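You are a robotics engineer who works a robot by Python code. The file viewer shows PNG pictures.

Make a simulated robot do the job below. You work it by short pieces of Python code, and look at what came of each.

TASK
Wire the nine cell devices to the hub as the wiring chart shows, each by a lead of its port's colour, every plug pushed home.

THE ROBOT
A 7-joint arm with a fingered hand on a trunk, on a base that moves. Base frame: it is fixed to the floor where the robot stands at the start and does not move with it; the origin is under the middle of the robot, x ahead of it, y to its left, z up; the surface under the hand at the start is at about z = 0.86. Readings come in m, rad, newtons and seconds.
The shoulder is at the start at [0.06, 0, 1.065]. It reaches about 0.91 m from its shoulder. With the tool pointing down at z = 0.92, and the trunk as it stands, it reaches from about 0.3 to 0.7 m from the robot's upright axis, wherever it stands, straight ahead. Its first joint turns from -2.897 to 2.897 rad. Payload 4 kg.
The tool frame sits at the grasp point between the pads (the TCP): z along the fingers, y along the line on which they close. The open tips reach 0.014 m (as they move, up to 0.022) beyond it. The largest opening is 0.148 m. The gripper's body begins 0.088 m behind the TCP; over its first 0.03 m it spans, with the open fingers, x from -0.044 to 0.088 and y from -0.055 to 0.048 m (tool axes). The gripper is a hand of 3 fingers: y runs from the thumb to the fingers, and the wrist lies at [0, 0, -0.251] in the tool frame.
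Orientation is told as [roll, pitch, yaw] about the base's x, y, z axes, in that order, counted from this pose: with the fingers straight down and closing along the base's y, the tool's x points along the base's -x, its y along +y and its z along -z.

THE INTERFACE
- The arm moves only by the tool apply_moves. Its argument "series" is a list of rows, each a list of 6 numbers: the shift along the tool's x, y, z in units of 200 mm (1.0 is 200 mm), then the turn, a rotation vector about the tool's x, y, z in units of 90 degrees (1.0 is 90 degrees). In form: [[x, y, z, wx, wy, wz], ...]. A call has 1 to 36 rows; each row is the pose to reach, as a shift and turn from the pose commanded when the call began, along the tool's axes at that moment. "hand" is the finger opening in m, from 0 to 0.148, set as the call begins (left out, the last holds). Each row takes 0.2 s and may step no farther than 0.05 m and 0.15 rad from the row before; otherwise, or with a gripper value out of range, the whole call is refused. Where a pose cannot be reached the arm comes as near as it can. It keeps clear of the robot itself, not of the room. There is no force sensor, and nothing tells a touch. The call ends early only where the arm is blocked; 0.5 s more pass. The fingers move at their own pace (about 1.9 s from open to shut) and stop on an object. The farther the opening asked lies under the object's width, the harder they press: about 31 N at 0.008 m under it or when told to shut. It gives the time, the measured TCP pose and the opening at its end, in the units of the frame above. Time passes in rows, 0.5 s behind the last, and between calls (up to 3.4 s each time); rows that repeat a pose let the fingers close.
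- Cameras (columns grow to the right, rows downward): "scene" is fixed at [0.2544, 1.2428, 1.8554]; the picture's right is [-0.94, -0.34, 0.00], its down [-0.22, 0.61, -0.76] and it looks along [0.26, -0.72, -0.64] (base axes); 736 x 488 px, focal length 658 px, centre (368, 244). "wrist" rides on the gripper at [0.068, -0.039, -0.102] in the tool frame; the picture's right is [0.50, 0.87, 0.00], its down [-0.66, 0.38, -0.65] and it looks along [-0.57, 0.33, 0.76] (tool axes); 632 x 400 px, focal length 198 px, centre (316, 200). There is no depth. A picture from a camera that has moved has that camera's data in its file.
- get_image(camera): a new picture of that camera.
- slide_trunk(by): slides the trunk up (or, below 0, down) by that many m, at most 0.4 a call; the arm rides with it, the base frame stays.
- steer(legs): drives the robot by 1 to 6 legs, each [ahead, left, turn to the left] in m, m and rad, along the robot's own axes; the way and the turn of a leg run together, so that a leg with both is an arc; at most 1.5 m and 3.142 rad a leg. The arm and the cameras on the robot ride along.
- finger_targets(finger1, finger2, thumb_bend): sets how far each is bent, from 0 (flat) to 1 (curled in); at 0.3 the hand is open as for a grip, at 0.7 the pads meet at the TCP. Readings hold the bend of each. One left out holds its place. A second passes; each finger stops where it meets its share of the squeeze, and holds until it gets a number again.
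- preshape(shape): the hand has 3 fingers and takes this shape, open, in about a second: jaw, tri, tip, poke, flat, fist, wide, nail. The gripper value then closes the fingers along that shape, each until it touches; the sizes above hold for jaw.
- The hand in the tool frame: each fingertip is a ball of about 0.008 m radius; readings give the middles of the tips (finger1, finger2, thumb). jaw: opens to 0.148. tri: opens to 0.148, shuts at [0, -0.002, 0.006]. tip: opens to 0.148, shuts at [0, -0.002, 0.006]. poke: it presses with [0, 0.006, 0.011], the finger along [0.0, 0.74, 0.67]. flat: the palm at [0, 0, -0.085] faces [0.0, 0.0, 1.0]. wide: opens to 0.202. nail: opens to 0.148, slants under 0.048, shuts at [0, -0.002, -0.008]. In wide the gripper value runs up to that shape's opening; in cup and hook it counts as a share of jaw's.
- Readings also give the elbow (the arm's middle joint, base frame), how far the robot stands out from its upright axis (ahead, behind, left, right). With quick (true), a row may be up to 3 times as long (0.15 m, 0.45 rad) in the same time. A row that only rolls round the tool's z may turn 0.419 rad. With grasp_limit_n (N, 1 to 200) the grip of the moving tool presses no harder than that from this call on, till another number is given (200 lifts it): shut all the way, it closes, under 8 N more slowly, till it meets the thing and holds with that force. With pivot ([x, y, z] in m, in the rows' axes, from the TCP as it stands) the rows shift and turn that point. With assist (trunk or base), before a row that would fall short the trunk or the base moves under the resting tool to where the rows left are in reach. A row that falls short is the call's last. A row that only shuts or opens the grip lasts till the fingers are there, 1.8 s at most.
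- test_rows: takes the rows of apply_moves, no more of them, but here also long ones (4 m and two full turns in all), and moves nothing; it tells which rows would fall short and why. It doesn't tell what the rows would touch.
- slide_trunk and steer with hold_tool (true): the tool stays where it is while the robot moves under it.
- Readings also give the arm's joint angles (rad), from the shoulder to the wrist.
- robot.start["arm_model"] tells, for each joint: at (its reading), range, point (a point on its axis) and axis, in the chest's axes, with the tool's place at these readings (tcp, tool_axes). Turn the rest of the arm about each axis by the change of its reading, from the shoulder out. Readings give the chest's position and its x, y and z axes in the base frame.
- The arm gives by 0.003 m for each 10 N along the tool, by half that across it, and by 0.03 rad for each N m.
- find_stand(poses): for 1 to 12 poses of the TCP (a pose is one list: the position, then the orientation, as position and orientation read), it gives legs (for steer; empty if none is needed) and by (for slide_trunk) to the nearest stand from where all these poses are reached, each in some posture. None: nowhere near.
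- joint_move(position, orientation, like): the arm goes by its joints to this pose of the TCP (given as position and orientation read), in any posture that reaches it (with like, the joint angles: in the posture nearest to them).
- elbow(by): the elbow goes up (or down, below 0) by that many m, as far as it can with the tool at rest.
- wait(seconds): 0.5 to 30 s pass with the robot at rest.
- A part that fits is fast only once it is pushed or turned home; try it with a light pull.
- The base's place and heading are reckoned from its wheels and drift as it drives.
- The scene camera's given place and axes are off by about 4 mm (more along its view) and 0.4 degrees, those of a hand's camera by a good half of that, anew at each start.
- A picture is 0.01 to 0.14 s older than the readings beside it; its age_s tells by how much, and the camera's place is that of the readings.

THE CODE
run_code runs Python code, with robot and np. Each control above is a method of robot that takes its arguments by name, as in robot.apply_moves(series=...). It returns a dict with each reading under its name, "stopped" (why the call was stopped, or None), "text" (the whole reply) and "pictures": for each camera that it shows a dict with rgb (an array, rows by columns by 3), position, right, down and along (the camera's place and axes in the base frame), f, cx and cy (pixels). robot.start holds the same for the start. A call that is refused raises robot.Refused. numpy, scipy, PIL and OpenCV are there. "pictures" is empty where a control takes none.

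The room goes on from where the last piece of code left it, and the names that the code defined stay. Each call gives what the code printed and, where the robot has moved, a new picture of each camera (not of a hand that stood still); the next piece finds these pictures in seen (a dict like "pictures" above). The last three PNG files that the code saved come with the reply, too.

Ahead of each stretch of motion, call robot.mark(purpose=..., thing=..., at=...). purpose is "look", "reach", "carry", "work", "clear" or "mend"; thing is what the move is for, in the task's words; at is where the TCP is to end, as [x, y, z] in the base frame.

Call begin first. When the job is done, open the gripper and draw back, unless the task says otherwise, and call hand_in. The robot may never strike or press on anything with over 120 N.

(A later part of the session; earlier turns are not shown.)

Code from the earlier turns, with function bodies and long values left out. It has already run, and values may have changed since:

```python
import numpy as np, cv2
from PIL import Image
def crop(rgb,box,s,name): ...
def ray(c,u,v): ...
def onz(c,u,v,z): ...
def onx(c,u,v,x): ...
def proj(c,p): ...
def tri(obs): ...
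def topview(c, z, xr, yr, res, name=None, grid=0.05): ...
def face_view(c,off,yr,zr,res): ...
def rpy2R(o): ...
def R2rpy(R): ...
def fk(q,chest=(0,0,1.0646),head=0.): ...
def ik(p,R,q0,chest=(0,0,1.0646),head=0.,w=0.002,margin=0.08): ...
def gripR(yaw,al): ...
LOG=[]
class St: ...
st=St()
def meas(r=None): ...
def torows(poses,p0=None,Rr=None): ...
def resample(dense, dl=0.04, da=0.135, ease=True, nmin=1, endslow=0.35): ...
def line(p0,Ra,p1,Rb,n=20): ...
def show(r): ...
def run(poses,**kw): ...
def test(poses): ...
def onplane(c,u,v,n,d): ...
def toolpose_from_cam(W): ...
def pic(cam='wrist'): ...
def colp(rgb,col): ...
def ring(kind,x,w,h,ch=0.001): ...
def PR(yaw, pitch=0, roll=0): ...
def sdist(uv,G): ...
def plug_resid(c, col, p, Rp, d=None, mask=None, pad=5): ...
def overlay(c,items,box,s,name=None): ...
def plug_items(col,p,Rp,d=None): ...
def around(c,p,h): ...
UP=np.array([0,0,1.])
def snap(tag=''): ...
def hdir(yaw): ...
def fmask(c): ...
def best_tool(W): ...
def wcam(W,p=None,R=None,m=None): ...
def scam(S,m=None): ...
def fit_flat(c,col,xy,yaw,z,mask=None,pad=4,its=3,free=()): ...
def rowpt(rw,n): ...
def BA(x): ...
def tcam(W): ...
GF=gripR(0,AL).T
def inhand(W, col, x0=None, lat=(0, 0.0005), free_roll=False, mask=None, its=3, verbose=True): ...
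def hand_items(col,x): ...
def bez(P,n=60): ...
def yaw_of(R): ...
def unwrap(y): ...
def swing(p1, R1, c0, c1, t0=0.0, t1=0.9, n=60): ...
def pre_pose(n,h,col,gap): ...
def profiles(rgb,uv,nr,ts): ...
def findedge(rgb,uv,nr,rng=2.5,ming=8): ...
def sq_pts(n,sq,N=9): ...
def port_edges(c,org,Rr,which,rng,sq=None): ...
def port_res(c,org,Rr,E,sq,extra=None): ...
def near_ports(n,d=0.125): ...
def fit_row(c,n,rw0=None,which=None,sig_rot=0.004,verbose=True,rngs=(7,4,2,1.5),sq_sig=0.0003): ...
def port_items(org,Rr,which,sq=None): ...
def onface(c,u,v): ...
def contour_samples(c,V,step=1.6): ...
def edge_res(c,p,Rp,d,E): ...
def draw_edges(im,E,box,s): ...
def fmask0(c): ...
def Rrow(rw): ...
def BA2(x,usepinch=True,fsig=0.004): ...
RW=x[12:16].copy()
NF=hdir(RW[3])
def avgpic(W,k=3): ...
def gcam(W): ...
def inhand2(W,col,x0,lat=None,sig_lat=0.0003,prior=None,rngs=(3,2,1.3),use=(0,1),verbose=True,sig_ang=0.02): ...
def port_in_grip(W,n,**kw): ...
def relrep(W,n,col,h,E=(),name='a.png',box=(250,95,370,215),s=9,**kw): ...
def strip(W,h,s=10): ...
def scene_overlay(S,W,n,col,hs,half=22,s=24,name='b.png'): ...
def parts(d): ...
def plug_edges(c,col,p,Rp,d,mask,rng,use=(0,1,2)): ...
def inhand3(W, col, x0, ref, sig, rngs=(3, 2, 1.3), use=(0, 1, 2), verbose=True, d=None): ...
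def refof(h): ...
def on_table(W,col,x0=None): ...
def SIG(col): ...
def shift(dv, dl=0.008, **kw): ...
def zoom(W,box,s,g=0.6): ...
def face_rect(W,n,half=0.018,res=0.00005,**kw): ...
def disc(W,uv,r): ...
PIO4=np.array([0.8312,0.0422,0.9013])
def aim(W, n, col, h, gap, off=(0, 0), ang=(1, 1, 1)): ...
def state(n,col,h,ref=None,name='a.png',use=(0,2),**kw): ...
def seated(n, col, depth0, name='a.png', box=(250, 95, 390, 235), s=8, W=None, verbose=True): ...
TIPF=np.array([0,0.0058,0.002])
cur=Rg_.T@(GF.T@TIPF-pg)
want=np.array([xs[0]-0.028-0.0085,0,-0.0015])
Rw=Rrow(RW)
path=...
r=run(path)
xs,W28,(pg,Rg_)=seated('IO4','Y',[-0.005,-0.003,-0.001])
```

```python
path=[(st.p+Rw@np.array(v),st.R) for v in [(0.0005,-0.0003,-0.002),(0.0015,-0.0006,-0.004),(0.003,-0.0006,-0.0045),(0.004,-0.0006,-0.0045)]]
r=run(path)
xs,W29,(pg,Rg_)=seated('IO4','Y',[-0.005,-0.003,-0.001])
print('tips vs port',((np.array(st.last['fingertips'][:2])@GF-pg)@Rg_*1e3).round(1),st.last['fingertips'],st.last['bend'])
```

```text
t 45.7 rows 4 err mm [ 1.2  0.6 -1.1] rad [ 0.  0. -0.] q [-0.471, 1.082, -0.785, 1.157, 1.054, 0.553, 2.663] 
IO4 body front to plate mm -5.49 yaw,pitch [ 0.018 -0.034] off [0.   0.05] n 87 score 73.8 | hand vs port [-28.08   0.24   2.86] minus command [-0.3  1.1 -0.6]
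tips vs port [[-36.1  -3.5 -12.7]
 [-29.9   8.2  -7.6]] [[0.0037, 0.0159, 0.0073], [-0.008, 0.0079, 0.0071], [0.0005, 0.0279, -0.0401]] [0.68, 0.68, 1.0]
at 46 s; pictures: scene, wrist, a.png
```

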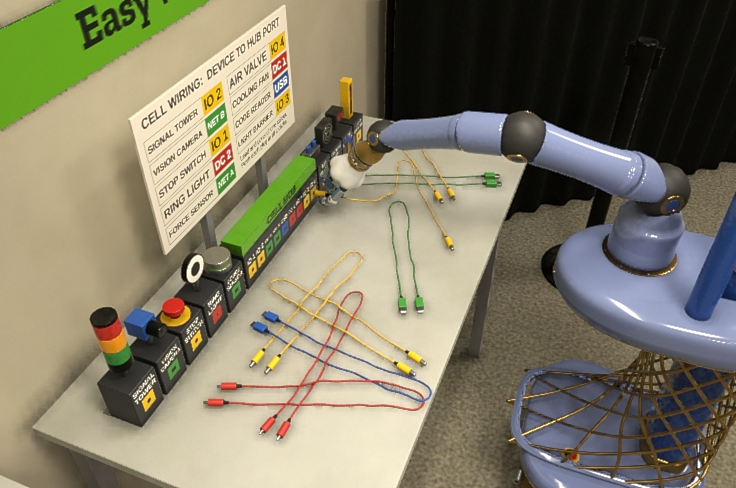

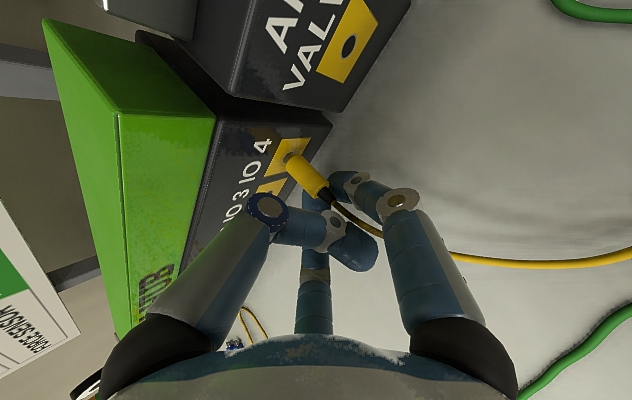

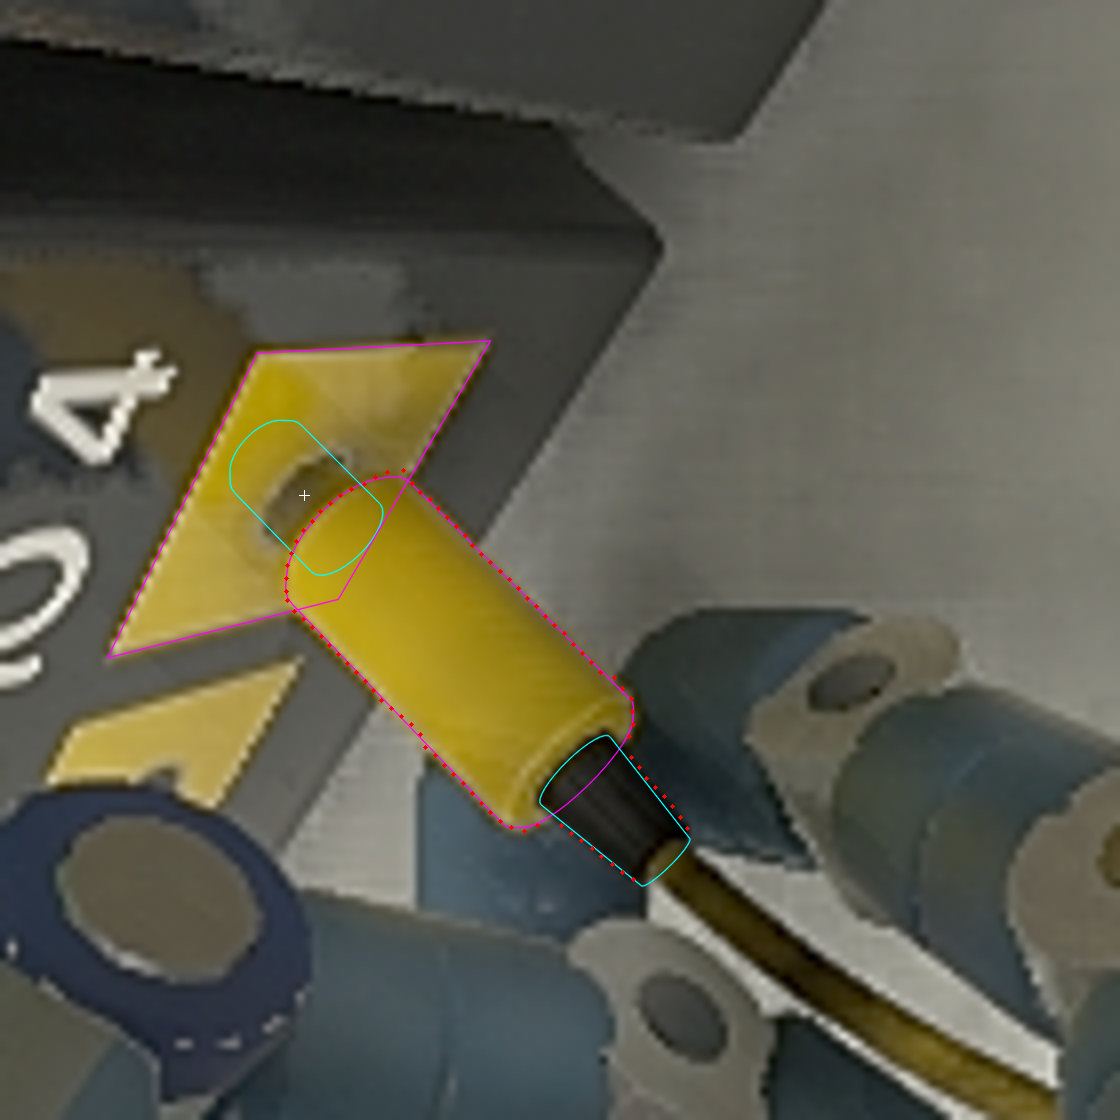

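```python
W=pic('wrist');S=pic('scene');S['rgb']=np.mean([pic('scene')['rgb'] for _ in range(4)],0).round().astype(np.uint8)
Image.fromarray(zoom(W,(230,110,480,330),5,0.7)).save('a.png')
Image.fromarray(zoom(S,(295,150,375,225),14,0.8)).save('b.png')
print(st.last['text'])
for r_ in LOG[-3:]: print(r_['t'],r_['fingertips'],r_['width'])
```

```text
t: 45.7
position: [0.8046, 0.043, 0.9036]
orientation: [-0.663, 0.0, 1.534]
width: 0.0334
shape: fingers
bend: [0.68, 0.68, 1.0]
fingertips: [[0.0037, 0.0159, 0.0073], [-0.008, 0.0079, 0.0071], [0.0005, 0.0279, -0.0401]]
joint angles: [-0.471, 1.082, -0.785, 1.157, 1.054, 0.553, 2.663]
elbow: [0.3479, 0.1146, 1.2019]
joints allow a turn about the tool's z of: [0.349, -6.283]
trunk travel left (down, up): [-0.5, 0.09]
robot x, y, heading: [0.0031, 0.0004, -0.002]
stands out: [0.815, 0.285, 0.33, 0.261]
chest position: [-0.0007, -0.0002, 1.0659]
chest axes: [[1.0, 0.0003, -0.0001], [-0.0003, 1.0, -0.0004], [0.0001, 0.0004, 1.0]]
41.9 [[0.0174, 0.0105, 0.0058], [-0.0161, 0.0099, 0.0062], [-0.0004, 0.0276, -0.0394]] 0.0365
44.5 [[0.0106, 0.0063, 0.0041], [-0.0105, 0.0063, 0.0066], [0.0005, 0.0279, -0.0401]] 0.0355
45.7 [[0.0037, 0.0159, 0.0073], [-0.008, 0.0079, 0.0071], [0.0005, 0.0279, -0.0401]] 0.0334
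at 46 s; pictures: a.png, b.png
```

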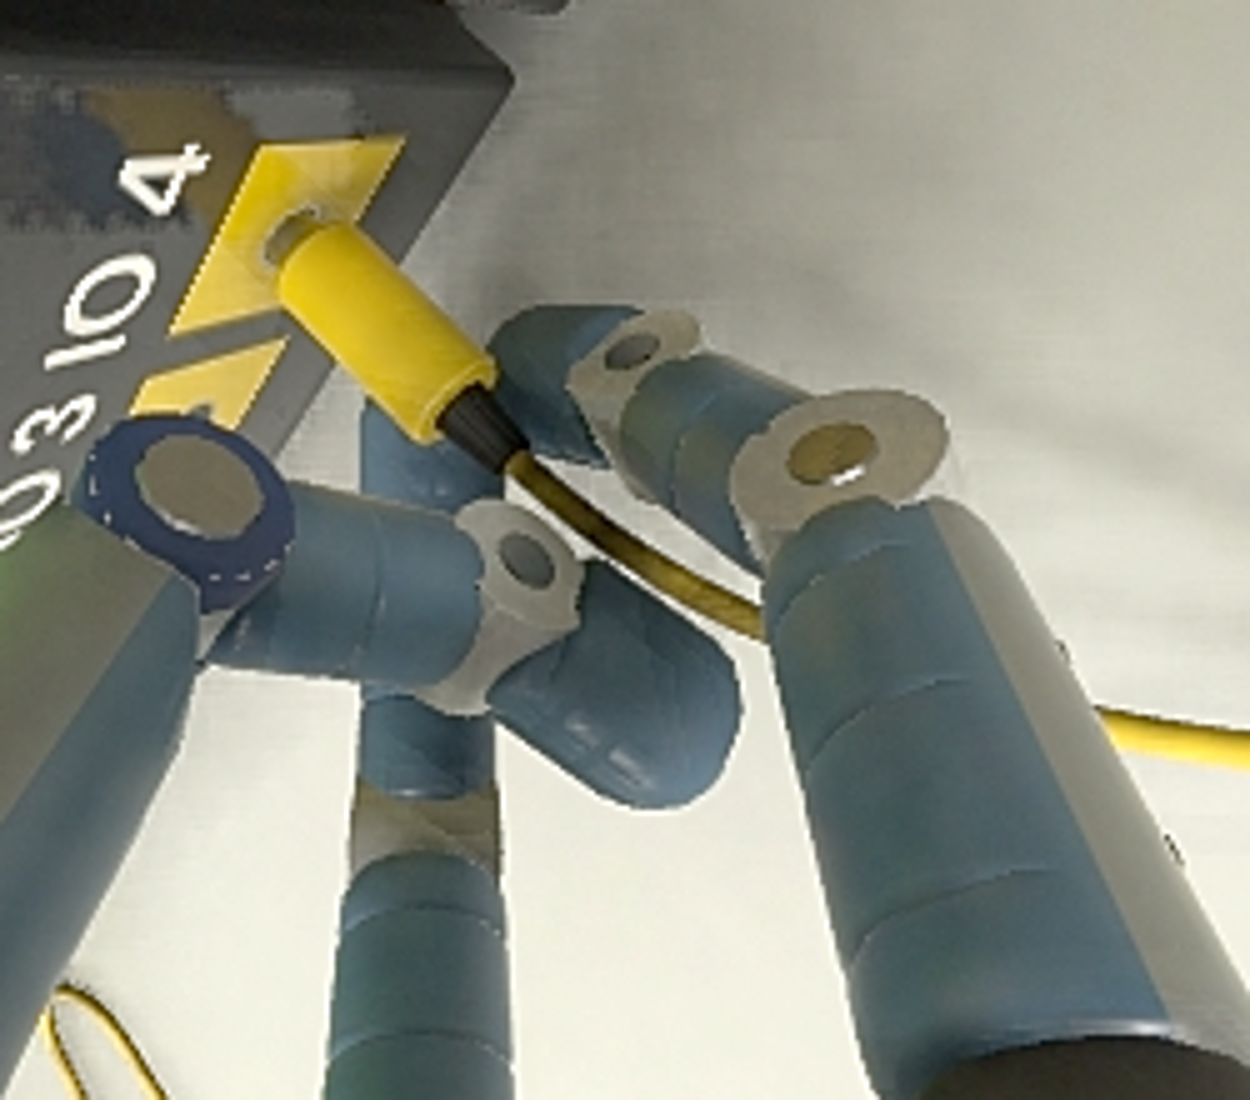

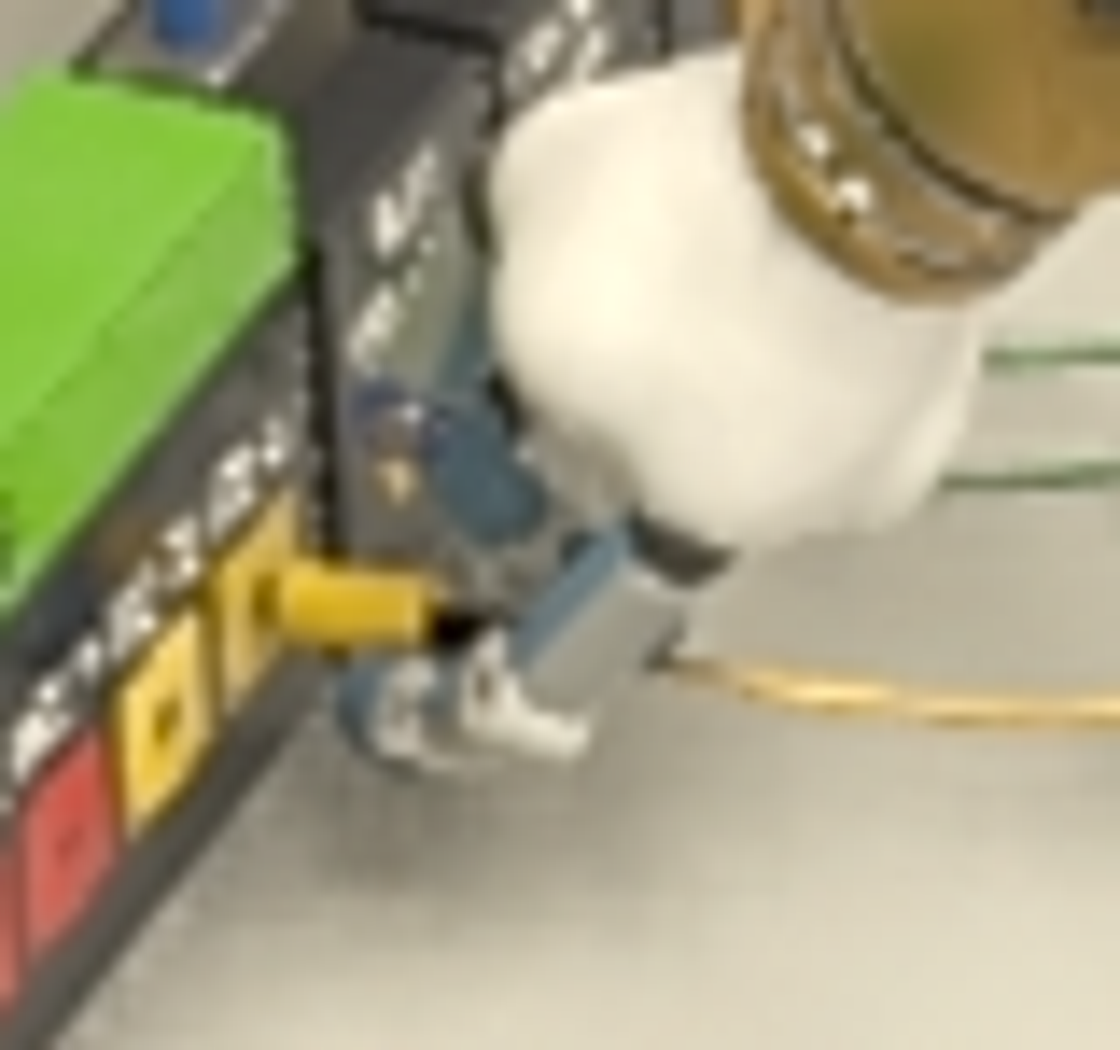

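```python
robot.mark(purpose='mend',thing='yellow lead, first plug, set the fingers anew behind its shoulder',at=[0.783,0.044,0.909])
r=robot.finger_targets(finger1=0.63,finger2=0.63); st.last=r; print(r['fingertips'])
A2=np.radians(62); TIPF=np.array([0,0.0052,0.0062]); R2=gripR(RW[3],A2)
p1=PIO4+Rw@np.array([-0.0055-0.028-0.011,0,0.0015])-R2@TIPF+[0.0007,0,0.0004]
path=resample(swing(p1,R2,-0.01*NF,-0.003*NF),dl=0.008,da=0.11); test(path)
r=run(path)
r=robot.finger_targets(finger1=0.685,finger2=0.685); st.last=r
xs,W30,(pg,Rg_)=seated('IO4','Y',[-0.0055],box=(240,80,400,240),s=7)
def tipsrep(pg,Rg_):
    t=(np.array(st.last['fingertips'][:2])@GF-pg)@Rg_; print('tips vs port',(t*1e3).round(1).tolist(),st.last['fingertips'][:2],st.last['bend']); return t
tipsrep(pg,Rg_);
```

```text
[[0.0195, 0.0102, 0.006], [-0.0183, 0.0108, 0.0056], [-0.0002, 0.0289, -0.0391]]
every row is in reach
fingertips at the last pose, as now bent (base frame): [[0.784, 0.025, 0.899], [0.785, 0.062, 0.898], [0.736, 0.046, 0.904]]
t 48.7 rows 6 err mm [0.7 0.8 0.4] rad [ 0.     0.004 -0.002] q [0.234, 0.913, 0.483, 1.62, 0.55, -0.538, 2.368] 
IO4 body front to plate mm -5.9 yaw,pitch [-0.008 -0.039] off [-0.01  0.02] n 48 score 42.3 | hand vs port [-46.46   0.41  10.38] minus command [0.4 0.4 1. ]
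tips vs port [[-44.2, -9.2, 1.7], [-44.0, 10.3, 3.0]] [[0.0096, 0.0066, 0.0061], [-0.0099, 0.0053, 0.0057]] [0.68, 0.68, 1.0]
at 50 s; pictures: scene, wrist, a.png
```

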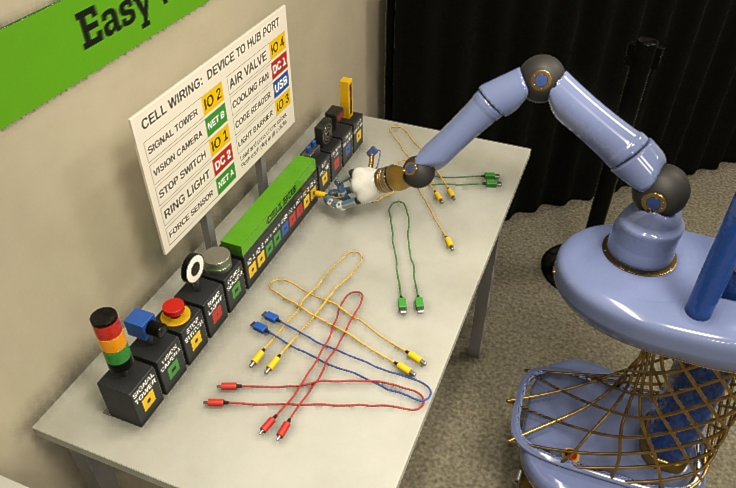

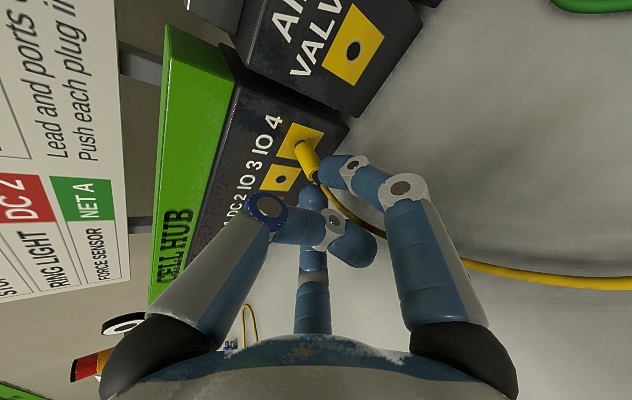

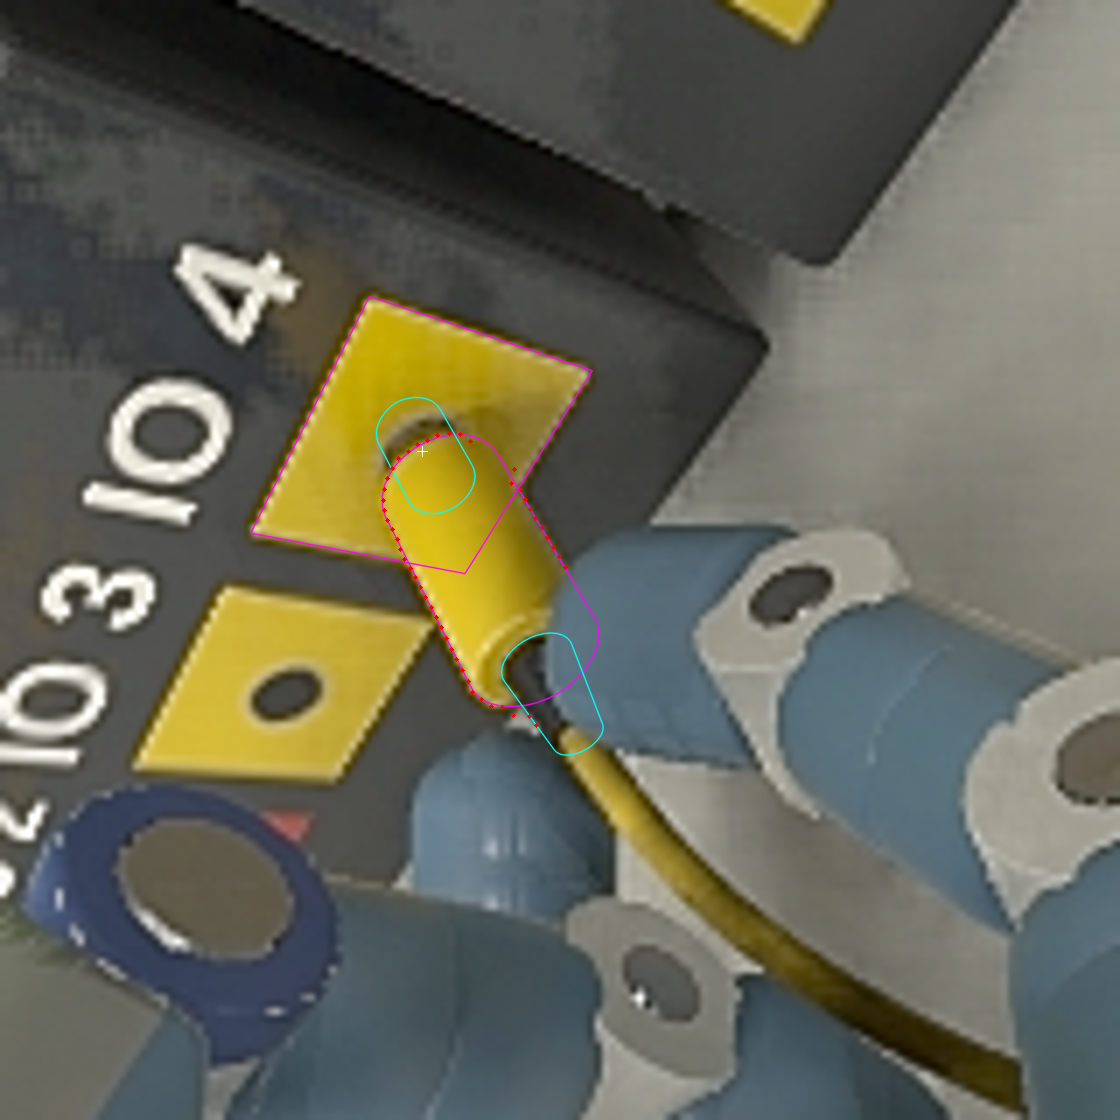

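```python
robot.mark(purpose='work',thing='yellow lead, first plug, push home in hub port IO 4',at=list(st.p+0.014*NF))
path=[(st.p+Rw@np.array(v),st.R) for v in [(0.003,-0.0003,-0.001),(0.0055,-0.0003,-0.001),(0.0075,-0.0003,-0.001),(0.009,-0.0003,-0.001)]]
r=run(path)
xs,W31,(pg,Rg_)=seated('IO4','Y',[-0.0055,-0.003,-0.001],box=(240,80,400,240),s=7); tipsrep(pg,Rg_);
```

```text
t 51.3 rows 4 err mm [-1.   1.   1.6] rad [0.    0.008 0.001] q [0.223, 0.929, 0.473, 1.581, 0.564, -0.517, 2.353] 
IO4 body front to plate mm -6.22 yaw,pitch [0.017 0.08 ] off [-0.1  -0.07] n 52 score 44.7 | hand vs port [-39.1    0.87   9.25] minus command [-1.3  1.1  0.8]
tips vs port [[-37.8, -9.9, 1.2], [-34.7, 13.4, 1.5]] [[0.0108, 0.0065, 0.005], [-0.0125, 0.0047, 0.0076]] [0.68, 0.67, 1.0]
at 51 s; pictures: scene, wrist, a.png
```

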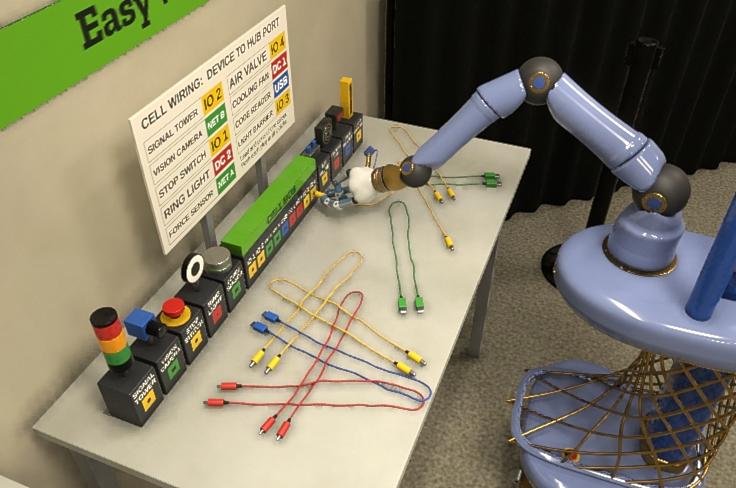

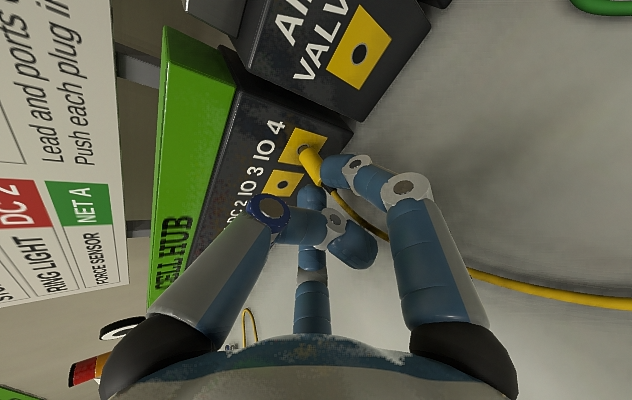

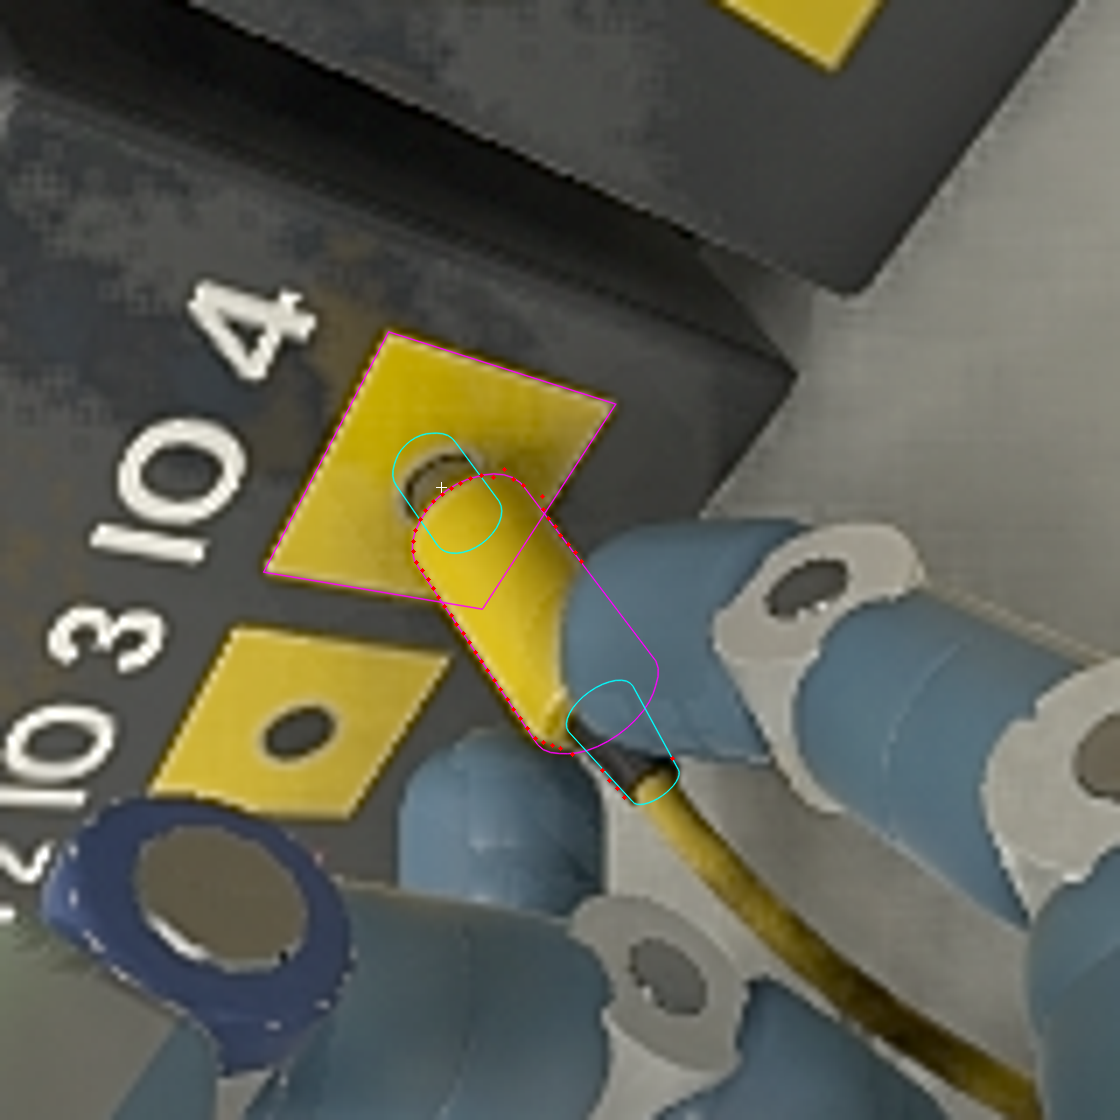

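```python
robot.mark(purpose='mend',thing='yellow lead, first plug, close three fingertips behind its shoulder',at=[0.783,0.044,0.903])
A3=np.radians(75); R3=gripR(RW[3],A3); NEST=np.array([0,0,0.006])
p1=PIO4+Rw@np.array([-0.0057-0.028-0.009,0,-0.001])-R3@NEST+[0.0003,-0.0005,-0.0005]
pa=st.p-0.008*NF+0.001*UP
path=resample(line(st.p,st.R,pa,st.R,5),dl=0.005)+[(pa+0.0005*UP-0.001*NF,st.R)]*3+resample(line(pa,st.R,p1,R3),dl=0.006,da=0.07); test(path)
r=run(path,hand=0.022); show(r)
xs,W32,(pg,Rg_)=seated('IO4','Y',[-0.0057],box=(240,80,400,240),s=7)
def tipsrep(pg,Rg_):
    t=(np.array(st.last['fingertips'])@GF-pg)@Rg_; print('tips vs port',(t*1e3).round(1).tolist(),st.last['bend'],st.last['width']); return t
tipsrep(pg,Rg_);
```

```text
every row is in reach
fingertips at the last pose, as now bent (base frame): [[0.786, 0.033, 0.894], [0.79, 0.055, 0.895], [0.738, 0.045, 0.885]]
t 54.1 rows 12 err mm [0.1 1.2 0.7] rad [ 0.001  0.003 -0.003] q [0.302, 1.051, 0.565, 1.684, 0.208, -0.881, 2.55] 
{'t': 54.1, 'stopped': None, 'position': [0.7831, 0.0447, 0.9021], 'orientation': [-1.306, -0.001, 1.531], 'width': 0.0209, 'bend': [0.64, 0.64, 0.65], 'fingertips': [[0.0167, 0.009, 0.0054], [-0.0174, 0.0102, 0.006], [0.0004, -0.0196, 0.0055]], 'joint angles': [0.302, 1.051, 0.565, 1.684, 0.208, -0.881, 2.55], 'chest position': [0.0008, 0.0007, 1.0656], 'robot x, y, heading': [0.003, 0.0004, -0.002]}
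IO4 body front to plate mm -6.04 yaw,pitch [0.    0.093] off [-0.04 -0.02] n 56 score 45.6 | hand vs port [-47.68   0.3    0.48] minus command [0.5 0.8 0.4]
tips vs port [[-44.8, -16.4, -9.6], [-44.5, 17.7, -10.9], [-37.3, -0.2, 18.0]] [0.64, 0.64, 0.65] 0.0209
at 54 s; pictures: scene, wrist, a.png
```

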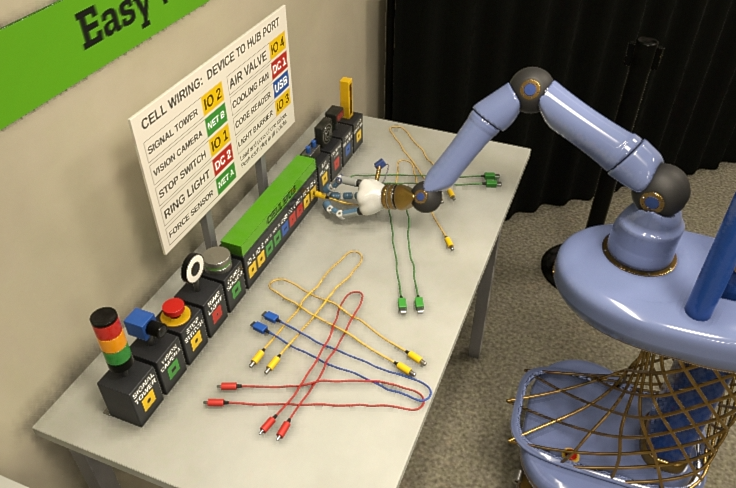

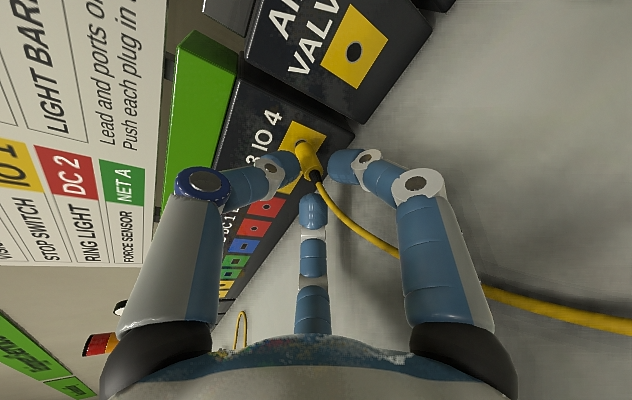

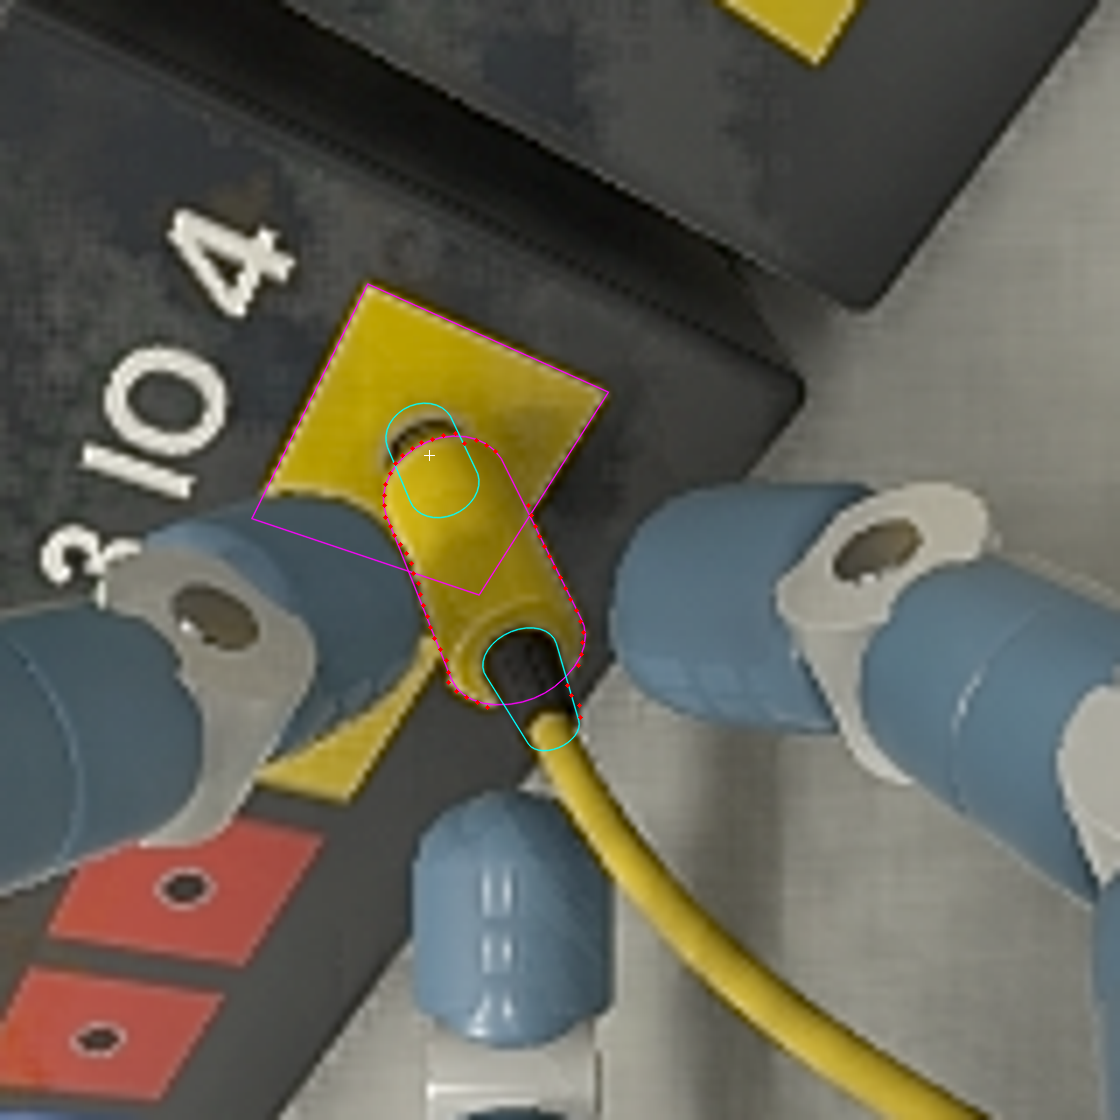

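```python
p1=st.p+Rw@np.array([-0.0015,-0.0003,-0.0005])
r=run([(p1,st.R)]*3,hand=0.0); show(r)
xs,W33,(pg,Rg_)=seated('IO4','Y',[-0.0057],box=(240,80,400,240),s=7); tipsrep(pg,Rg_);
```

```text
t 55.1 rows 3 err mm [-0.2  1.5 -1.8] rad [ 0.001  0.003 -0.003] q [0.304, 1.049, 0.565, 1.691, 0.204, -0.887, 2.553] 
{'t': 55.1, 'stopped': None, 'position': [0.7813, 0.0447, 0.8991], 'orientation': [-1.306, -0.001, 1.531], 'width': 0.0, 'bend': [0.68, 0.68, 0.7], 'fingertips': [[0.0089, 0.004, 0.0065], [-0.0089, 0.0046, 0.0071], [0.0002, -0.0078, 0.0078]], 'joint angles': [0.304, 1.049, 0.565, 1.691, 0.204, -0.887, 2.553], 'chest position': [0.0005, 0.0007, 1.0656], 'robot x, y, heading': [0.003, 0.0004, -0.002]}
IO4 body front to plate mm -5.75 yaw,pitch [0.014 0.087] off [-0.06 -0.06] n 26 score 22.5 | hand vs port [-49.83  -0.24  -0.24] minus command [-0.2  0.6  0.2]
tips vs port [[-44.6, -9.1, -5.8], [-44.2, 8.7, -6.5], [-40.3, -0.5, 5.3]] [0.68, 0.68, 0.7] 0.0
at 55 s; pictures: scene, wrist, a.png
```

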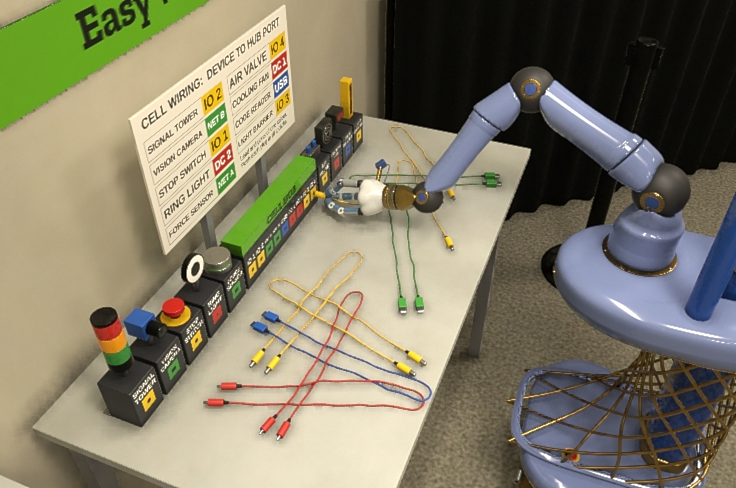

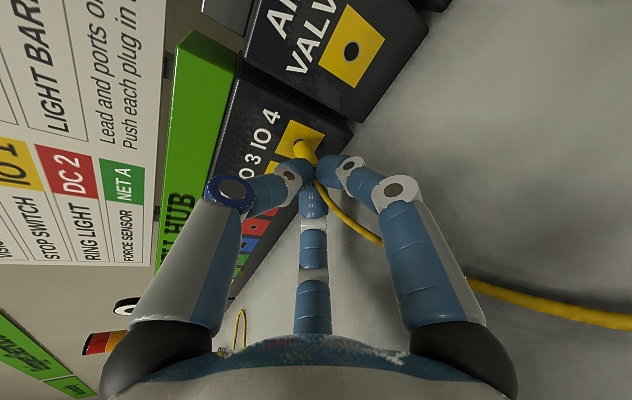

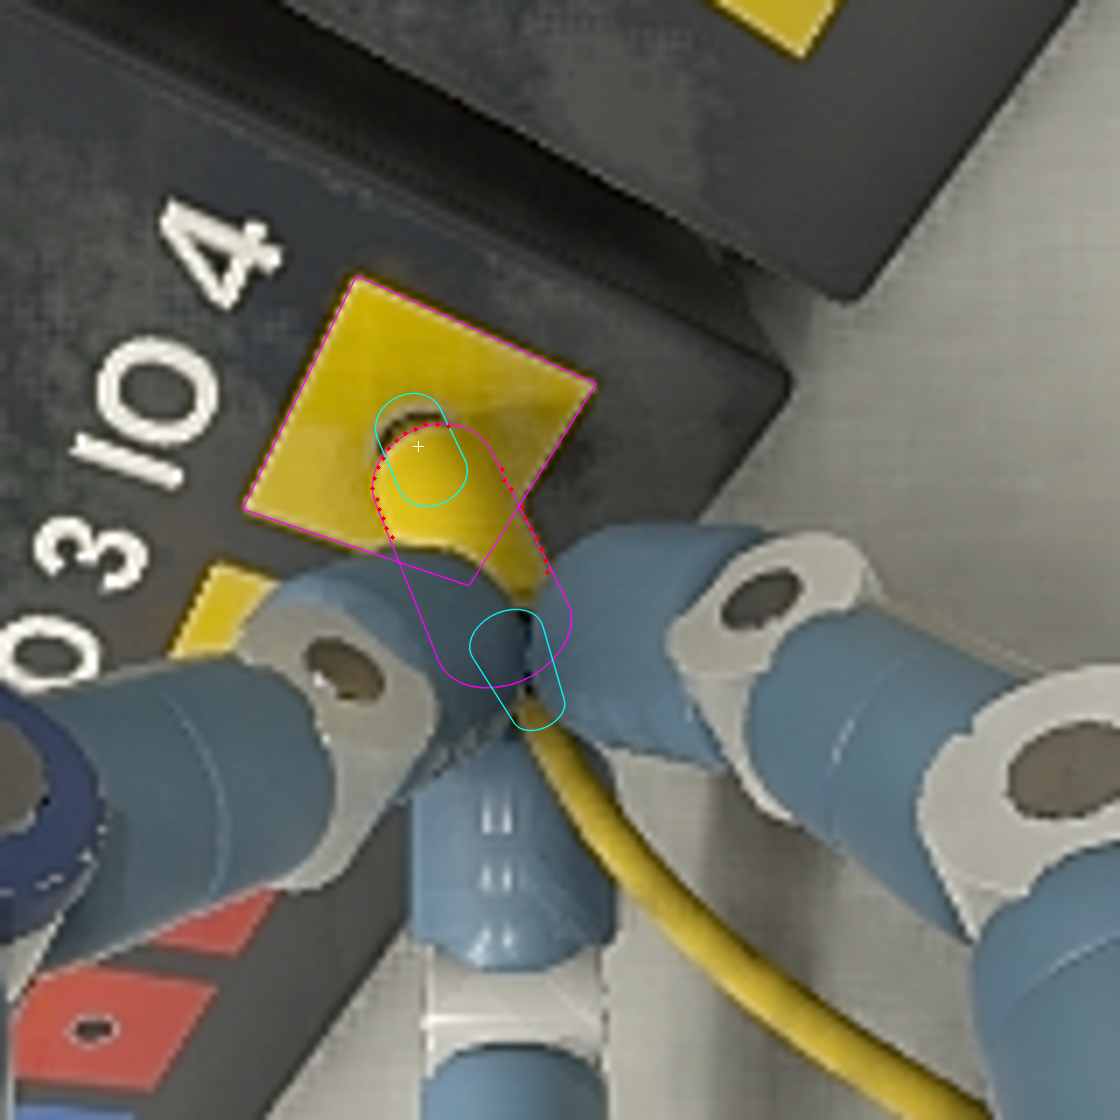

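```python
robot.mark(purpose='work',thing='yellow lead, first plug, push home in hub port IO 4',at=list(st.p+0.012*NF))
path=[(st.p+Rw@np.array(v),st.R) for v in [(0.0,0.0002,0.002),(0.002,0.0002,0.0032),(0.004,0.0002,0.0032),(0.006,0.0002,0.0032)]]
r=run(path)
xs,W34,(pg,Rg_)=seated('IO4','Y',[-0.0057,-0.003,-0.001],box=(240,80,400,240),s=7); tipsrep(pg,Rg_);
```

```text
t 56.4 rows 4 err mm [-3.3  0.5 -0.2] rad [ 0.002  0.007 -0.002] q [0.302, 1.047, 0.567, 1.677, 0.211, -0.869, 2.545] 
IO4 body front to plate mm -0.03 yaw,pitch [0.002 0.015] off [ 0. -0.] n 32 score 23.1 | hand vs port [-46.38  -0.09   2.87] minus command [-2.7  0.5  0.1]
tips vs port [[-42.6, -4.9, -0.7], [-41.8, 4.7, -0.0], [-39.9, 0.3, 6.1]] [0.71, 0.71, 0.7] 0.0
at 57 s; pictures: scene, wrist, a.png
```

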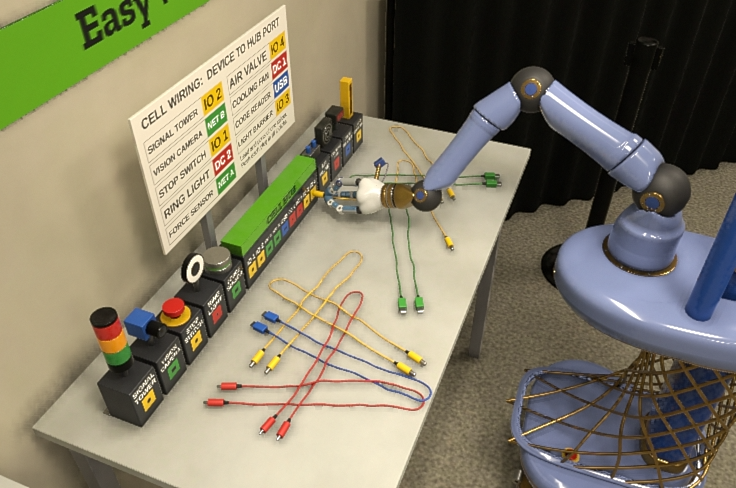

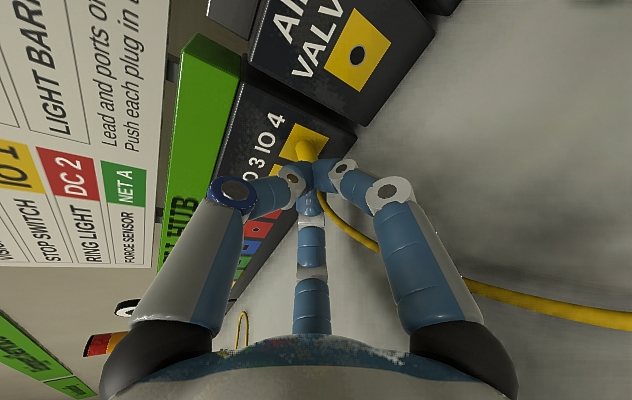

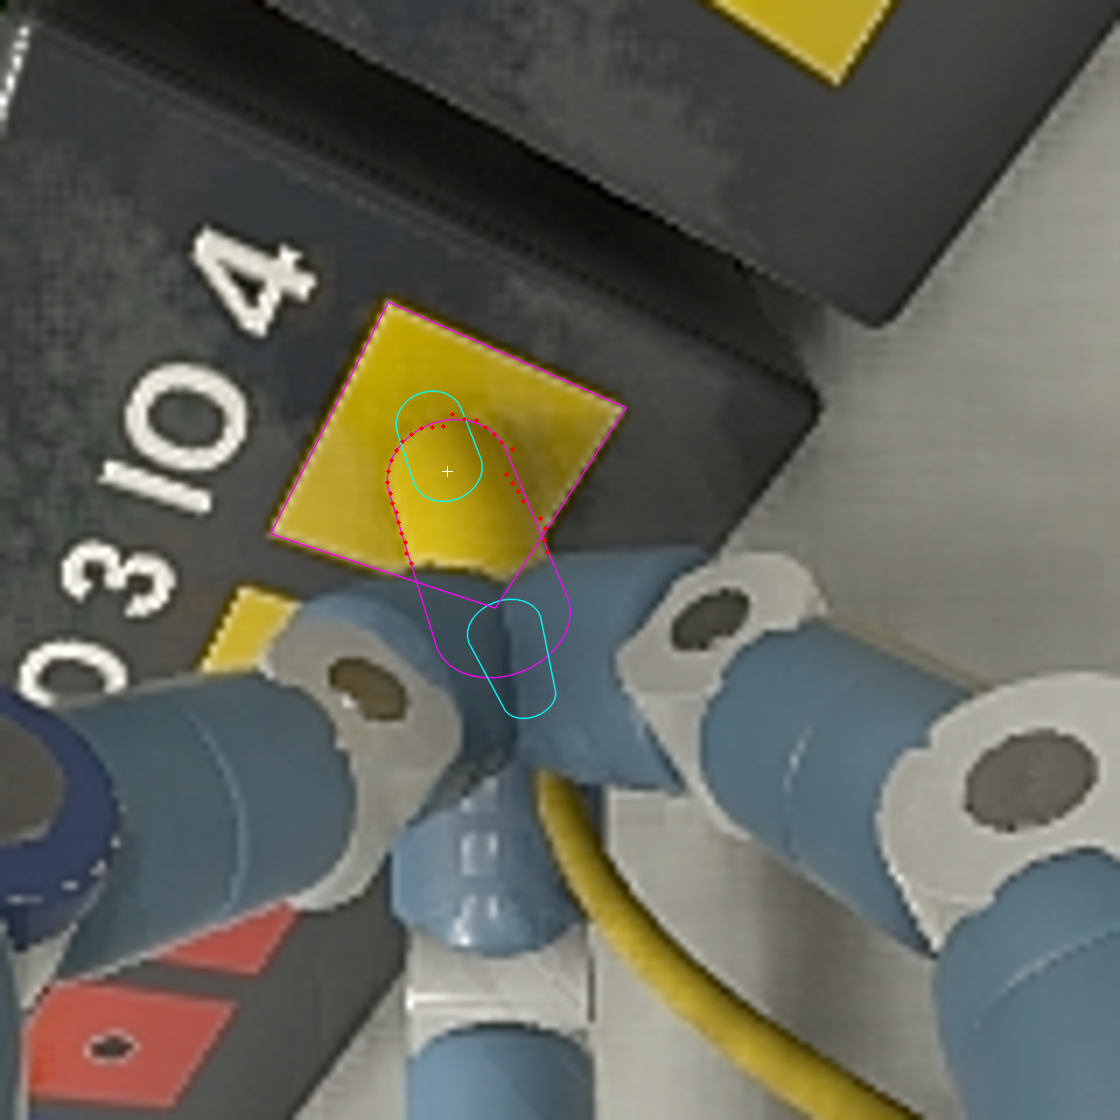

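```python
robot.mark(purpose='work',thing='yellow lead, first plug, try with a light pull',at=list(st.p+0.017*NF))
p0=st.p.copy()
r=run([(p0+Rw@np.array(v),st.R) for v in [(-0.004,0,-0.001),(-0.004,0,-0.0012),(0.003,0,-0.0012),(0.011,0,-0.0012),(0.016,0,-0.0012)]],hand=0.024)
xs,W35,(pg,Rg_)=seated('IO4','Y',[0],box=(240,80,400,240),s=7,name='b.png'); tipsrep(pg,Rg_)
p0=st.p.copy()
r=run([(p0,st.R)]*2,hand=0.0,grasp_limit_n=6)
xs,W36,(pg,Rg_)=seated('IO4','Y',[0],name=None); tipsrep(pg,Rg_)
r=run([(p0-0.002*NF,st.R),(p0-0.004*NF,st.R)])
xs,W37,(pg,Rg_)=seated('IO4','Y',[0,-0.003],box=(240,80,400,240),s=7); tipsrep(pg,Rg_);
```

```text
t 58.0 rows 5 err mm [ 1.8  0.5 -0.4] rad [ 0.001  0.004 -0.002] q [0.286, 1.082, 0.562, 1.588, 0.218, -0.822, 2.525] 
IO4 body front to plate mm -0.38 yaw,pitch [0.012 0.06 ] off [-0.01 -0.03] n 57 score 48.8 | hand vs port [-26.58   0.1    1.73] minus command [1.1 0.7 0.2]
tips vs port [[-23.1, -17.6, -10.0], [-23.6, 18.3, -9.1], [-15.7, 0.2, 19.0]] [0.63, 0.63, 0.64] 0.0237
t 59.2 rows 2 err mm [ 1.8  0.2 -0.4] rad [ 0.001  0.004 -0.002] q [0.286, 1.082, 0.562, 1.588, 0.216, -0.822, 2.527] 
IO4 body front to plate mm -0.34 yaw,pitch [0.004 0.055] off [-0.06 -0.05] n 39 score 30.1 | hand vs port [-26.33  -0.11   1.56] minus command [1.3 0.5 0. ]
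tips vs port [[-23.1, -12.6, -6.9], [-22.2, 11.4, -7.5], [-18.2, -0.0, 10.2]] [0.67, 0.66, 0.68] 0.0075
t 60.0 rows 2 err mm [ 1.5 -0.9 -0.7] rad [ 0.003  0.001 -0.002] q [0.29, 1.079, 0.565, 1.602, 0.213, -0.834, 2.529] 
IO4 body front to plate mm -0.22 yaw,pitch [-0.003  0.05 ] off [-0.05 -0.03] n 37 score 25.6 | hand vs port [-29.2    0.17   1.38] minus command [ 2.5  0.8 -0.2]
tips vs port [[-25.2, -12.5, -6.6], [-24.5, 12.3, -6.1], [-21.1, 0.2, 10.1]] [0.67, 0.67, 0.68] 0.0077
at 60 s; pictures: scene, wrist, b.png, a.png
```

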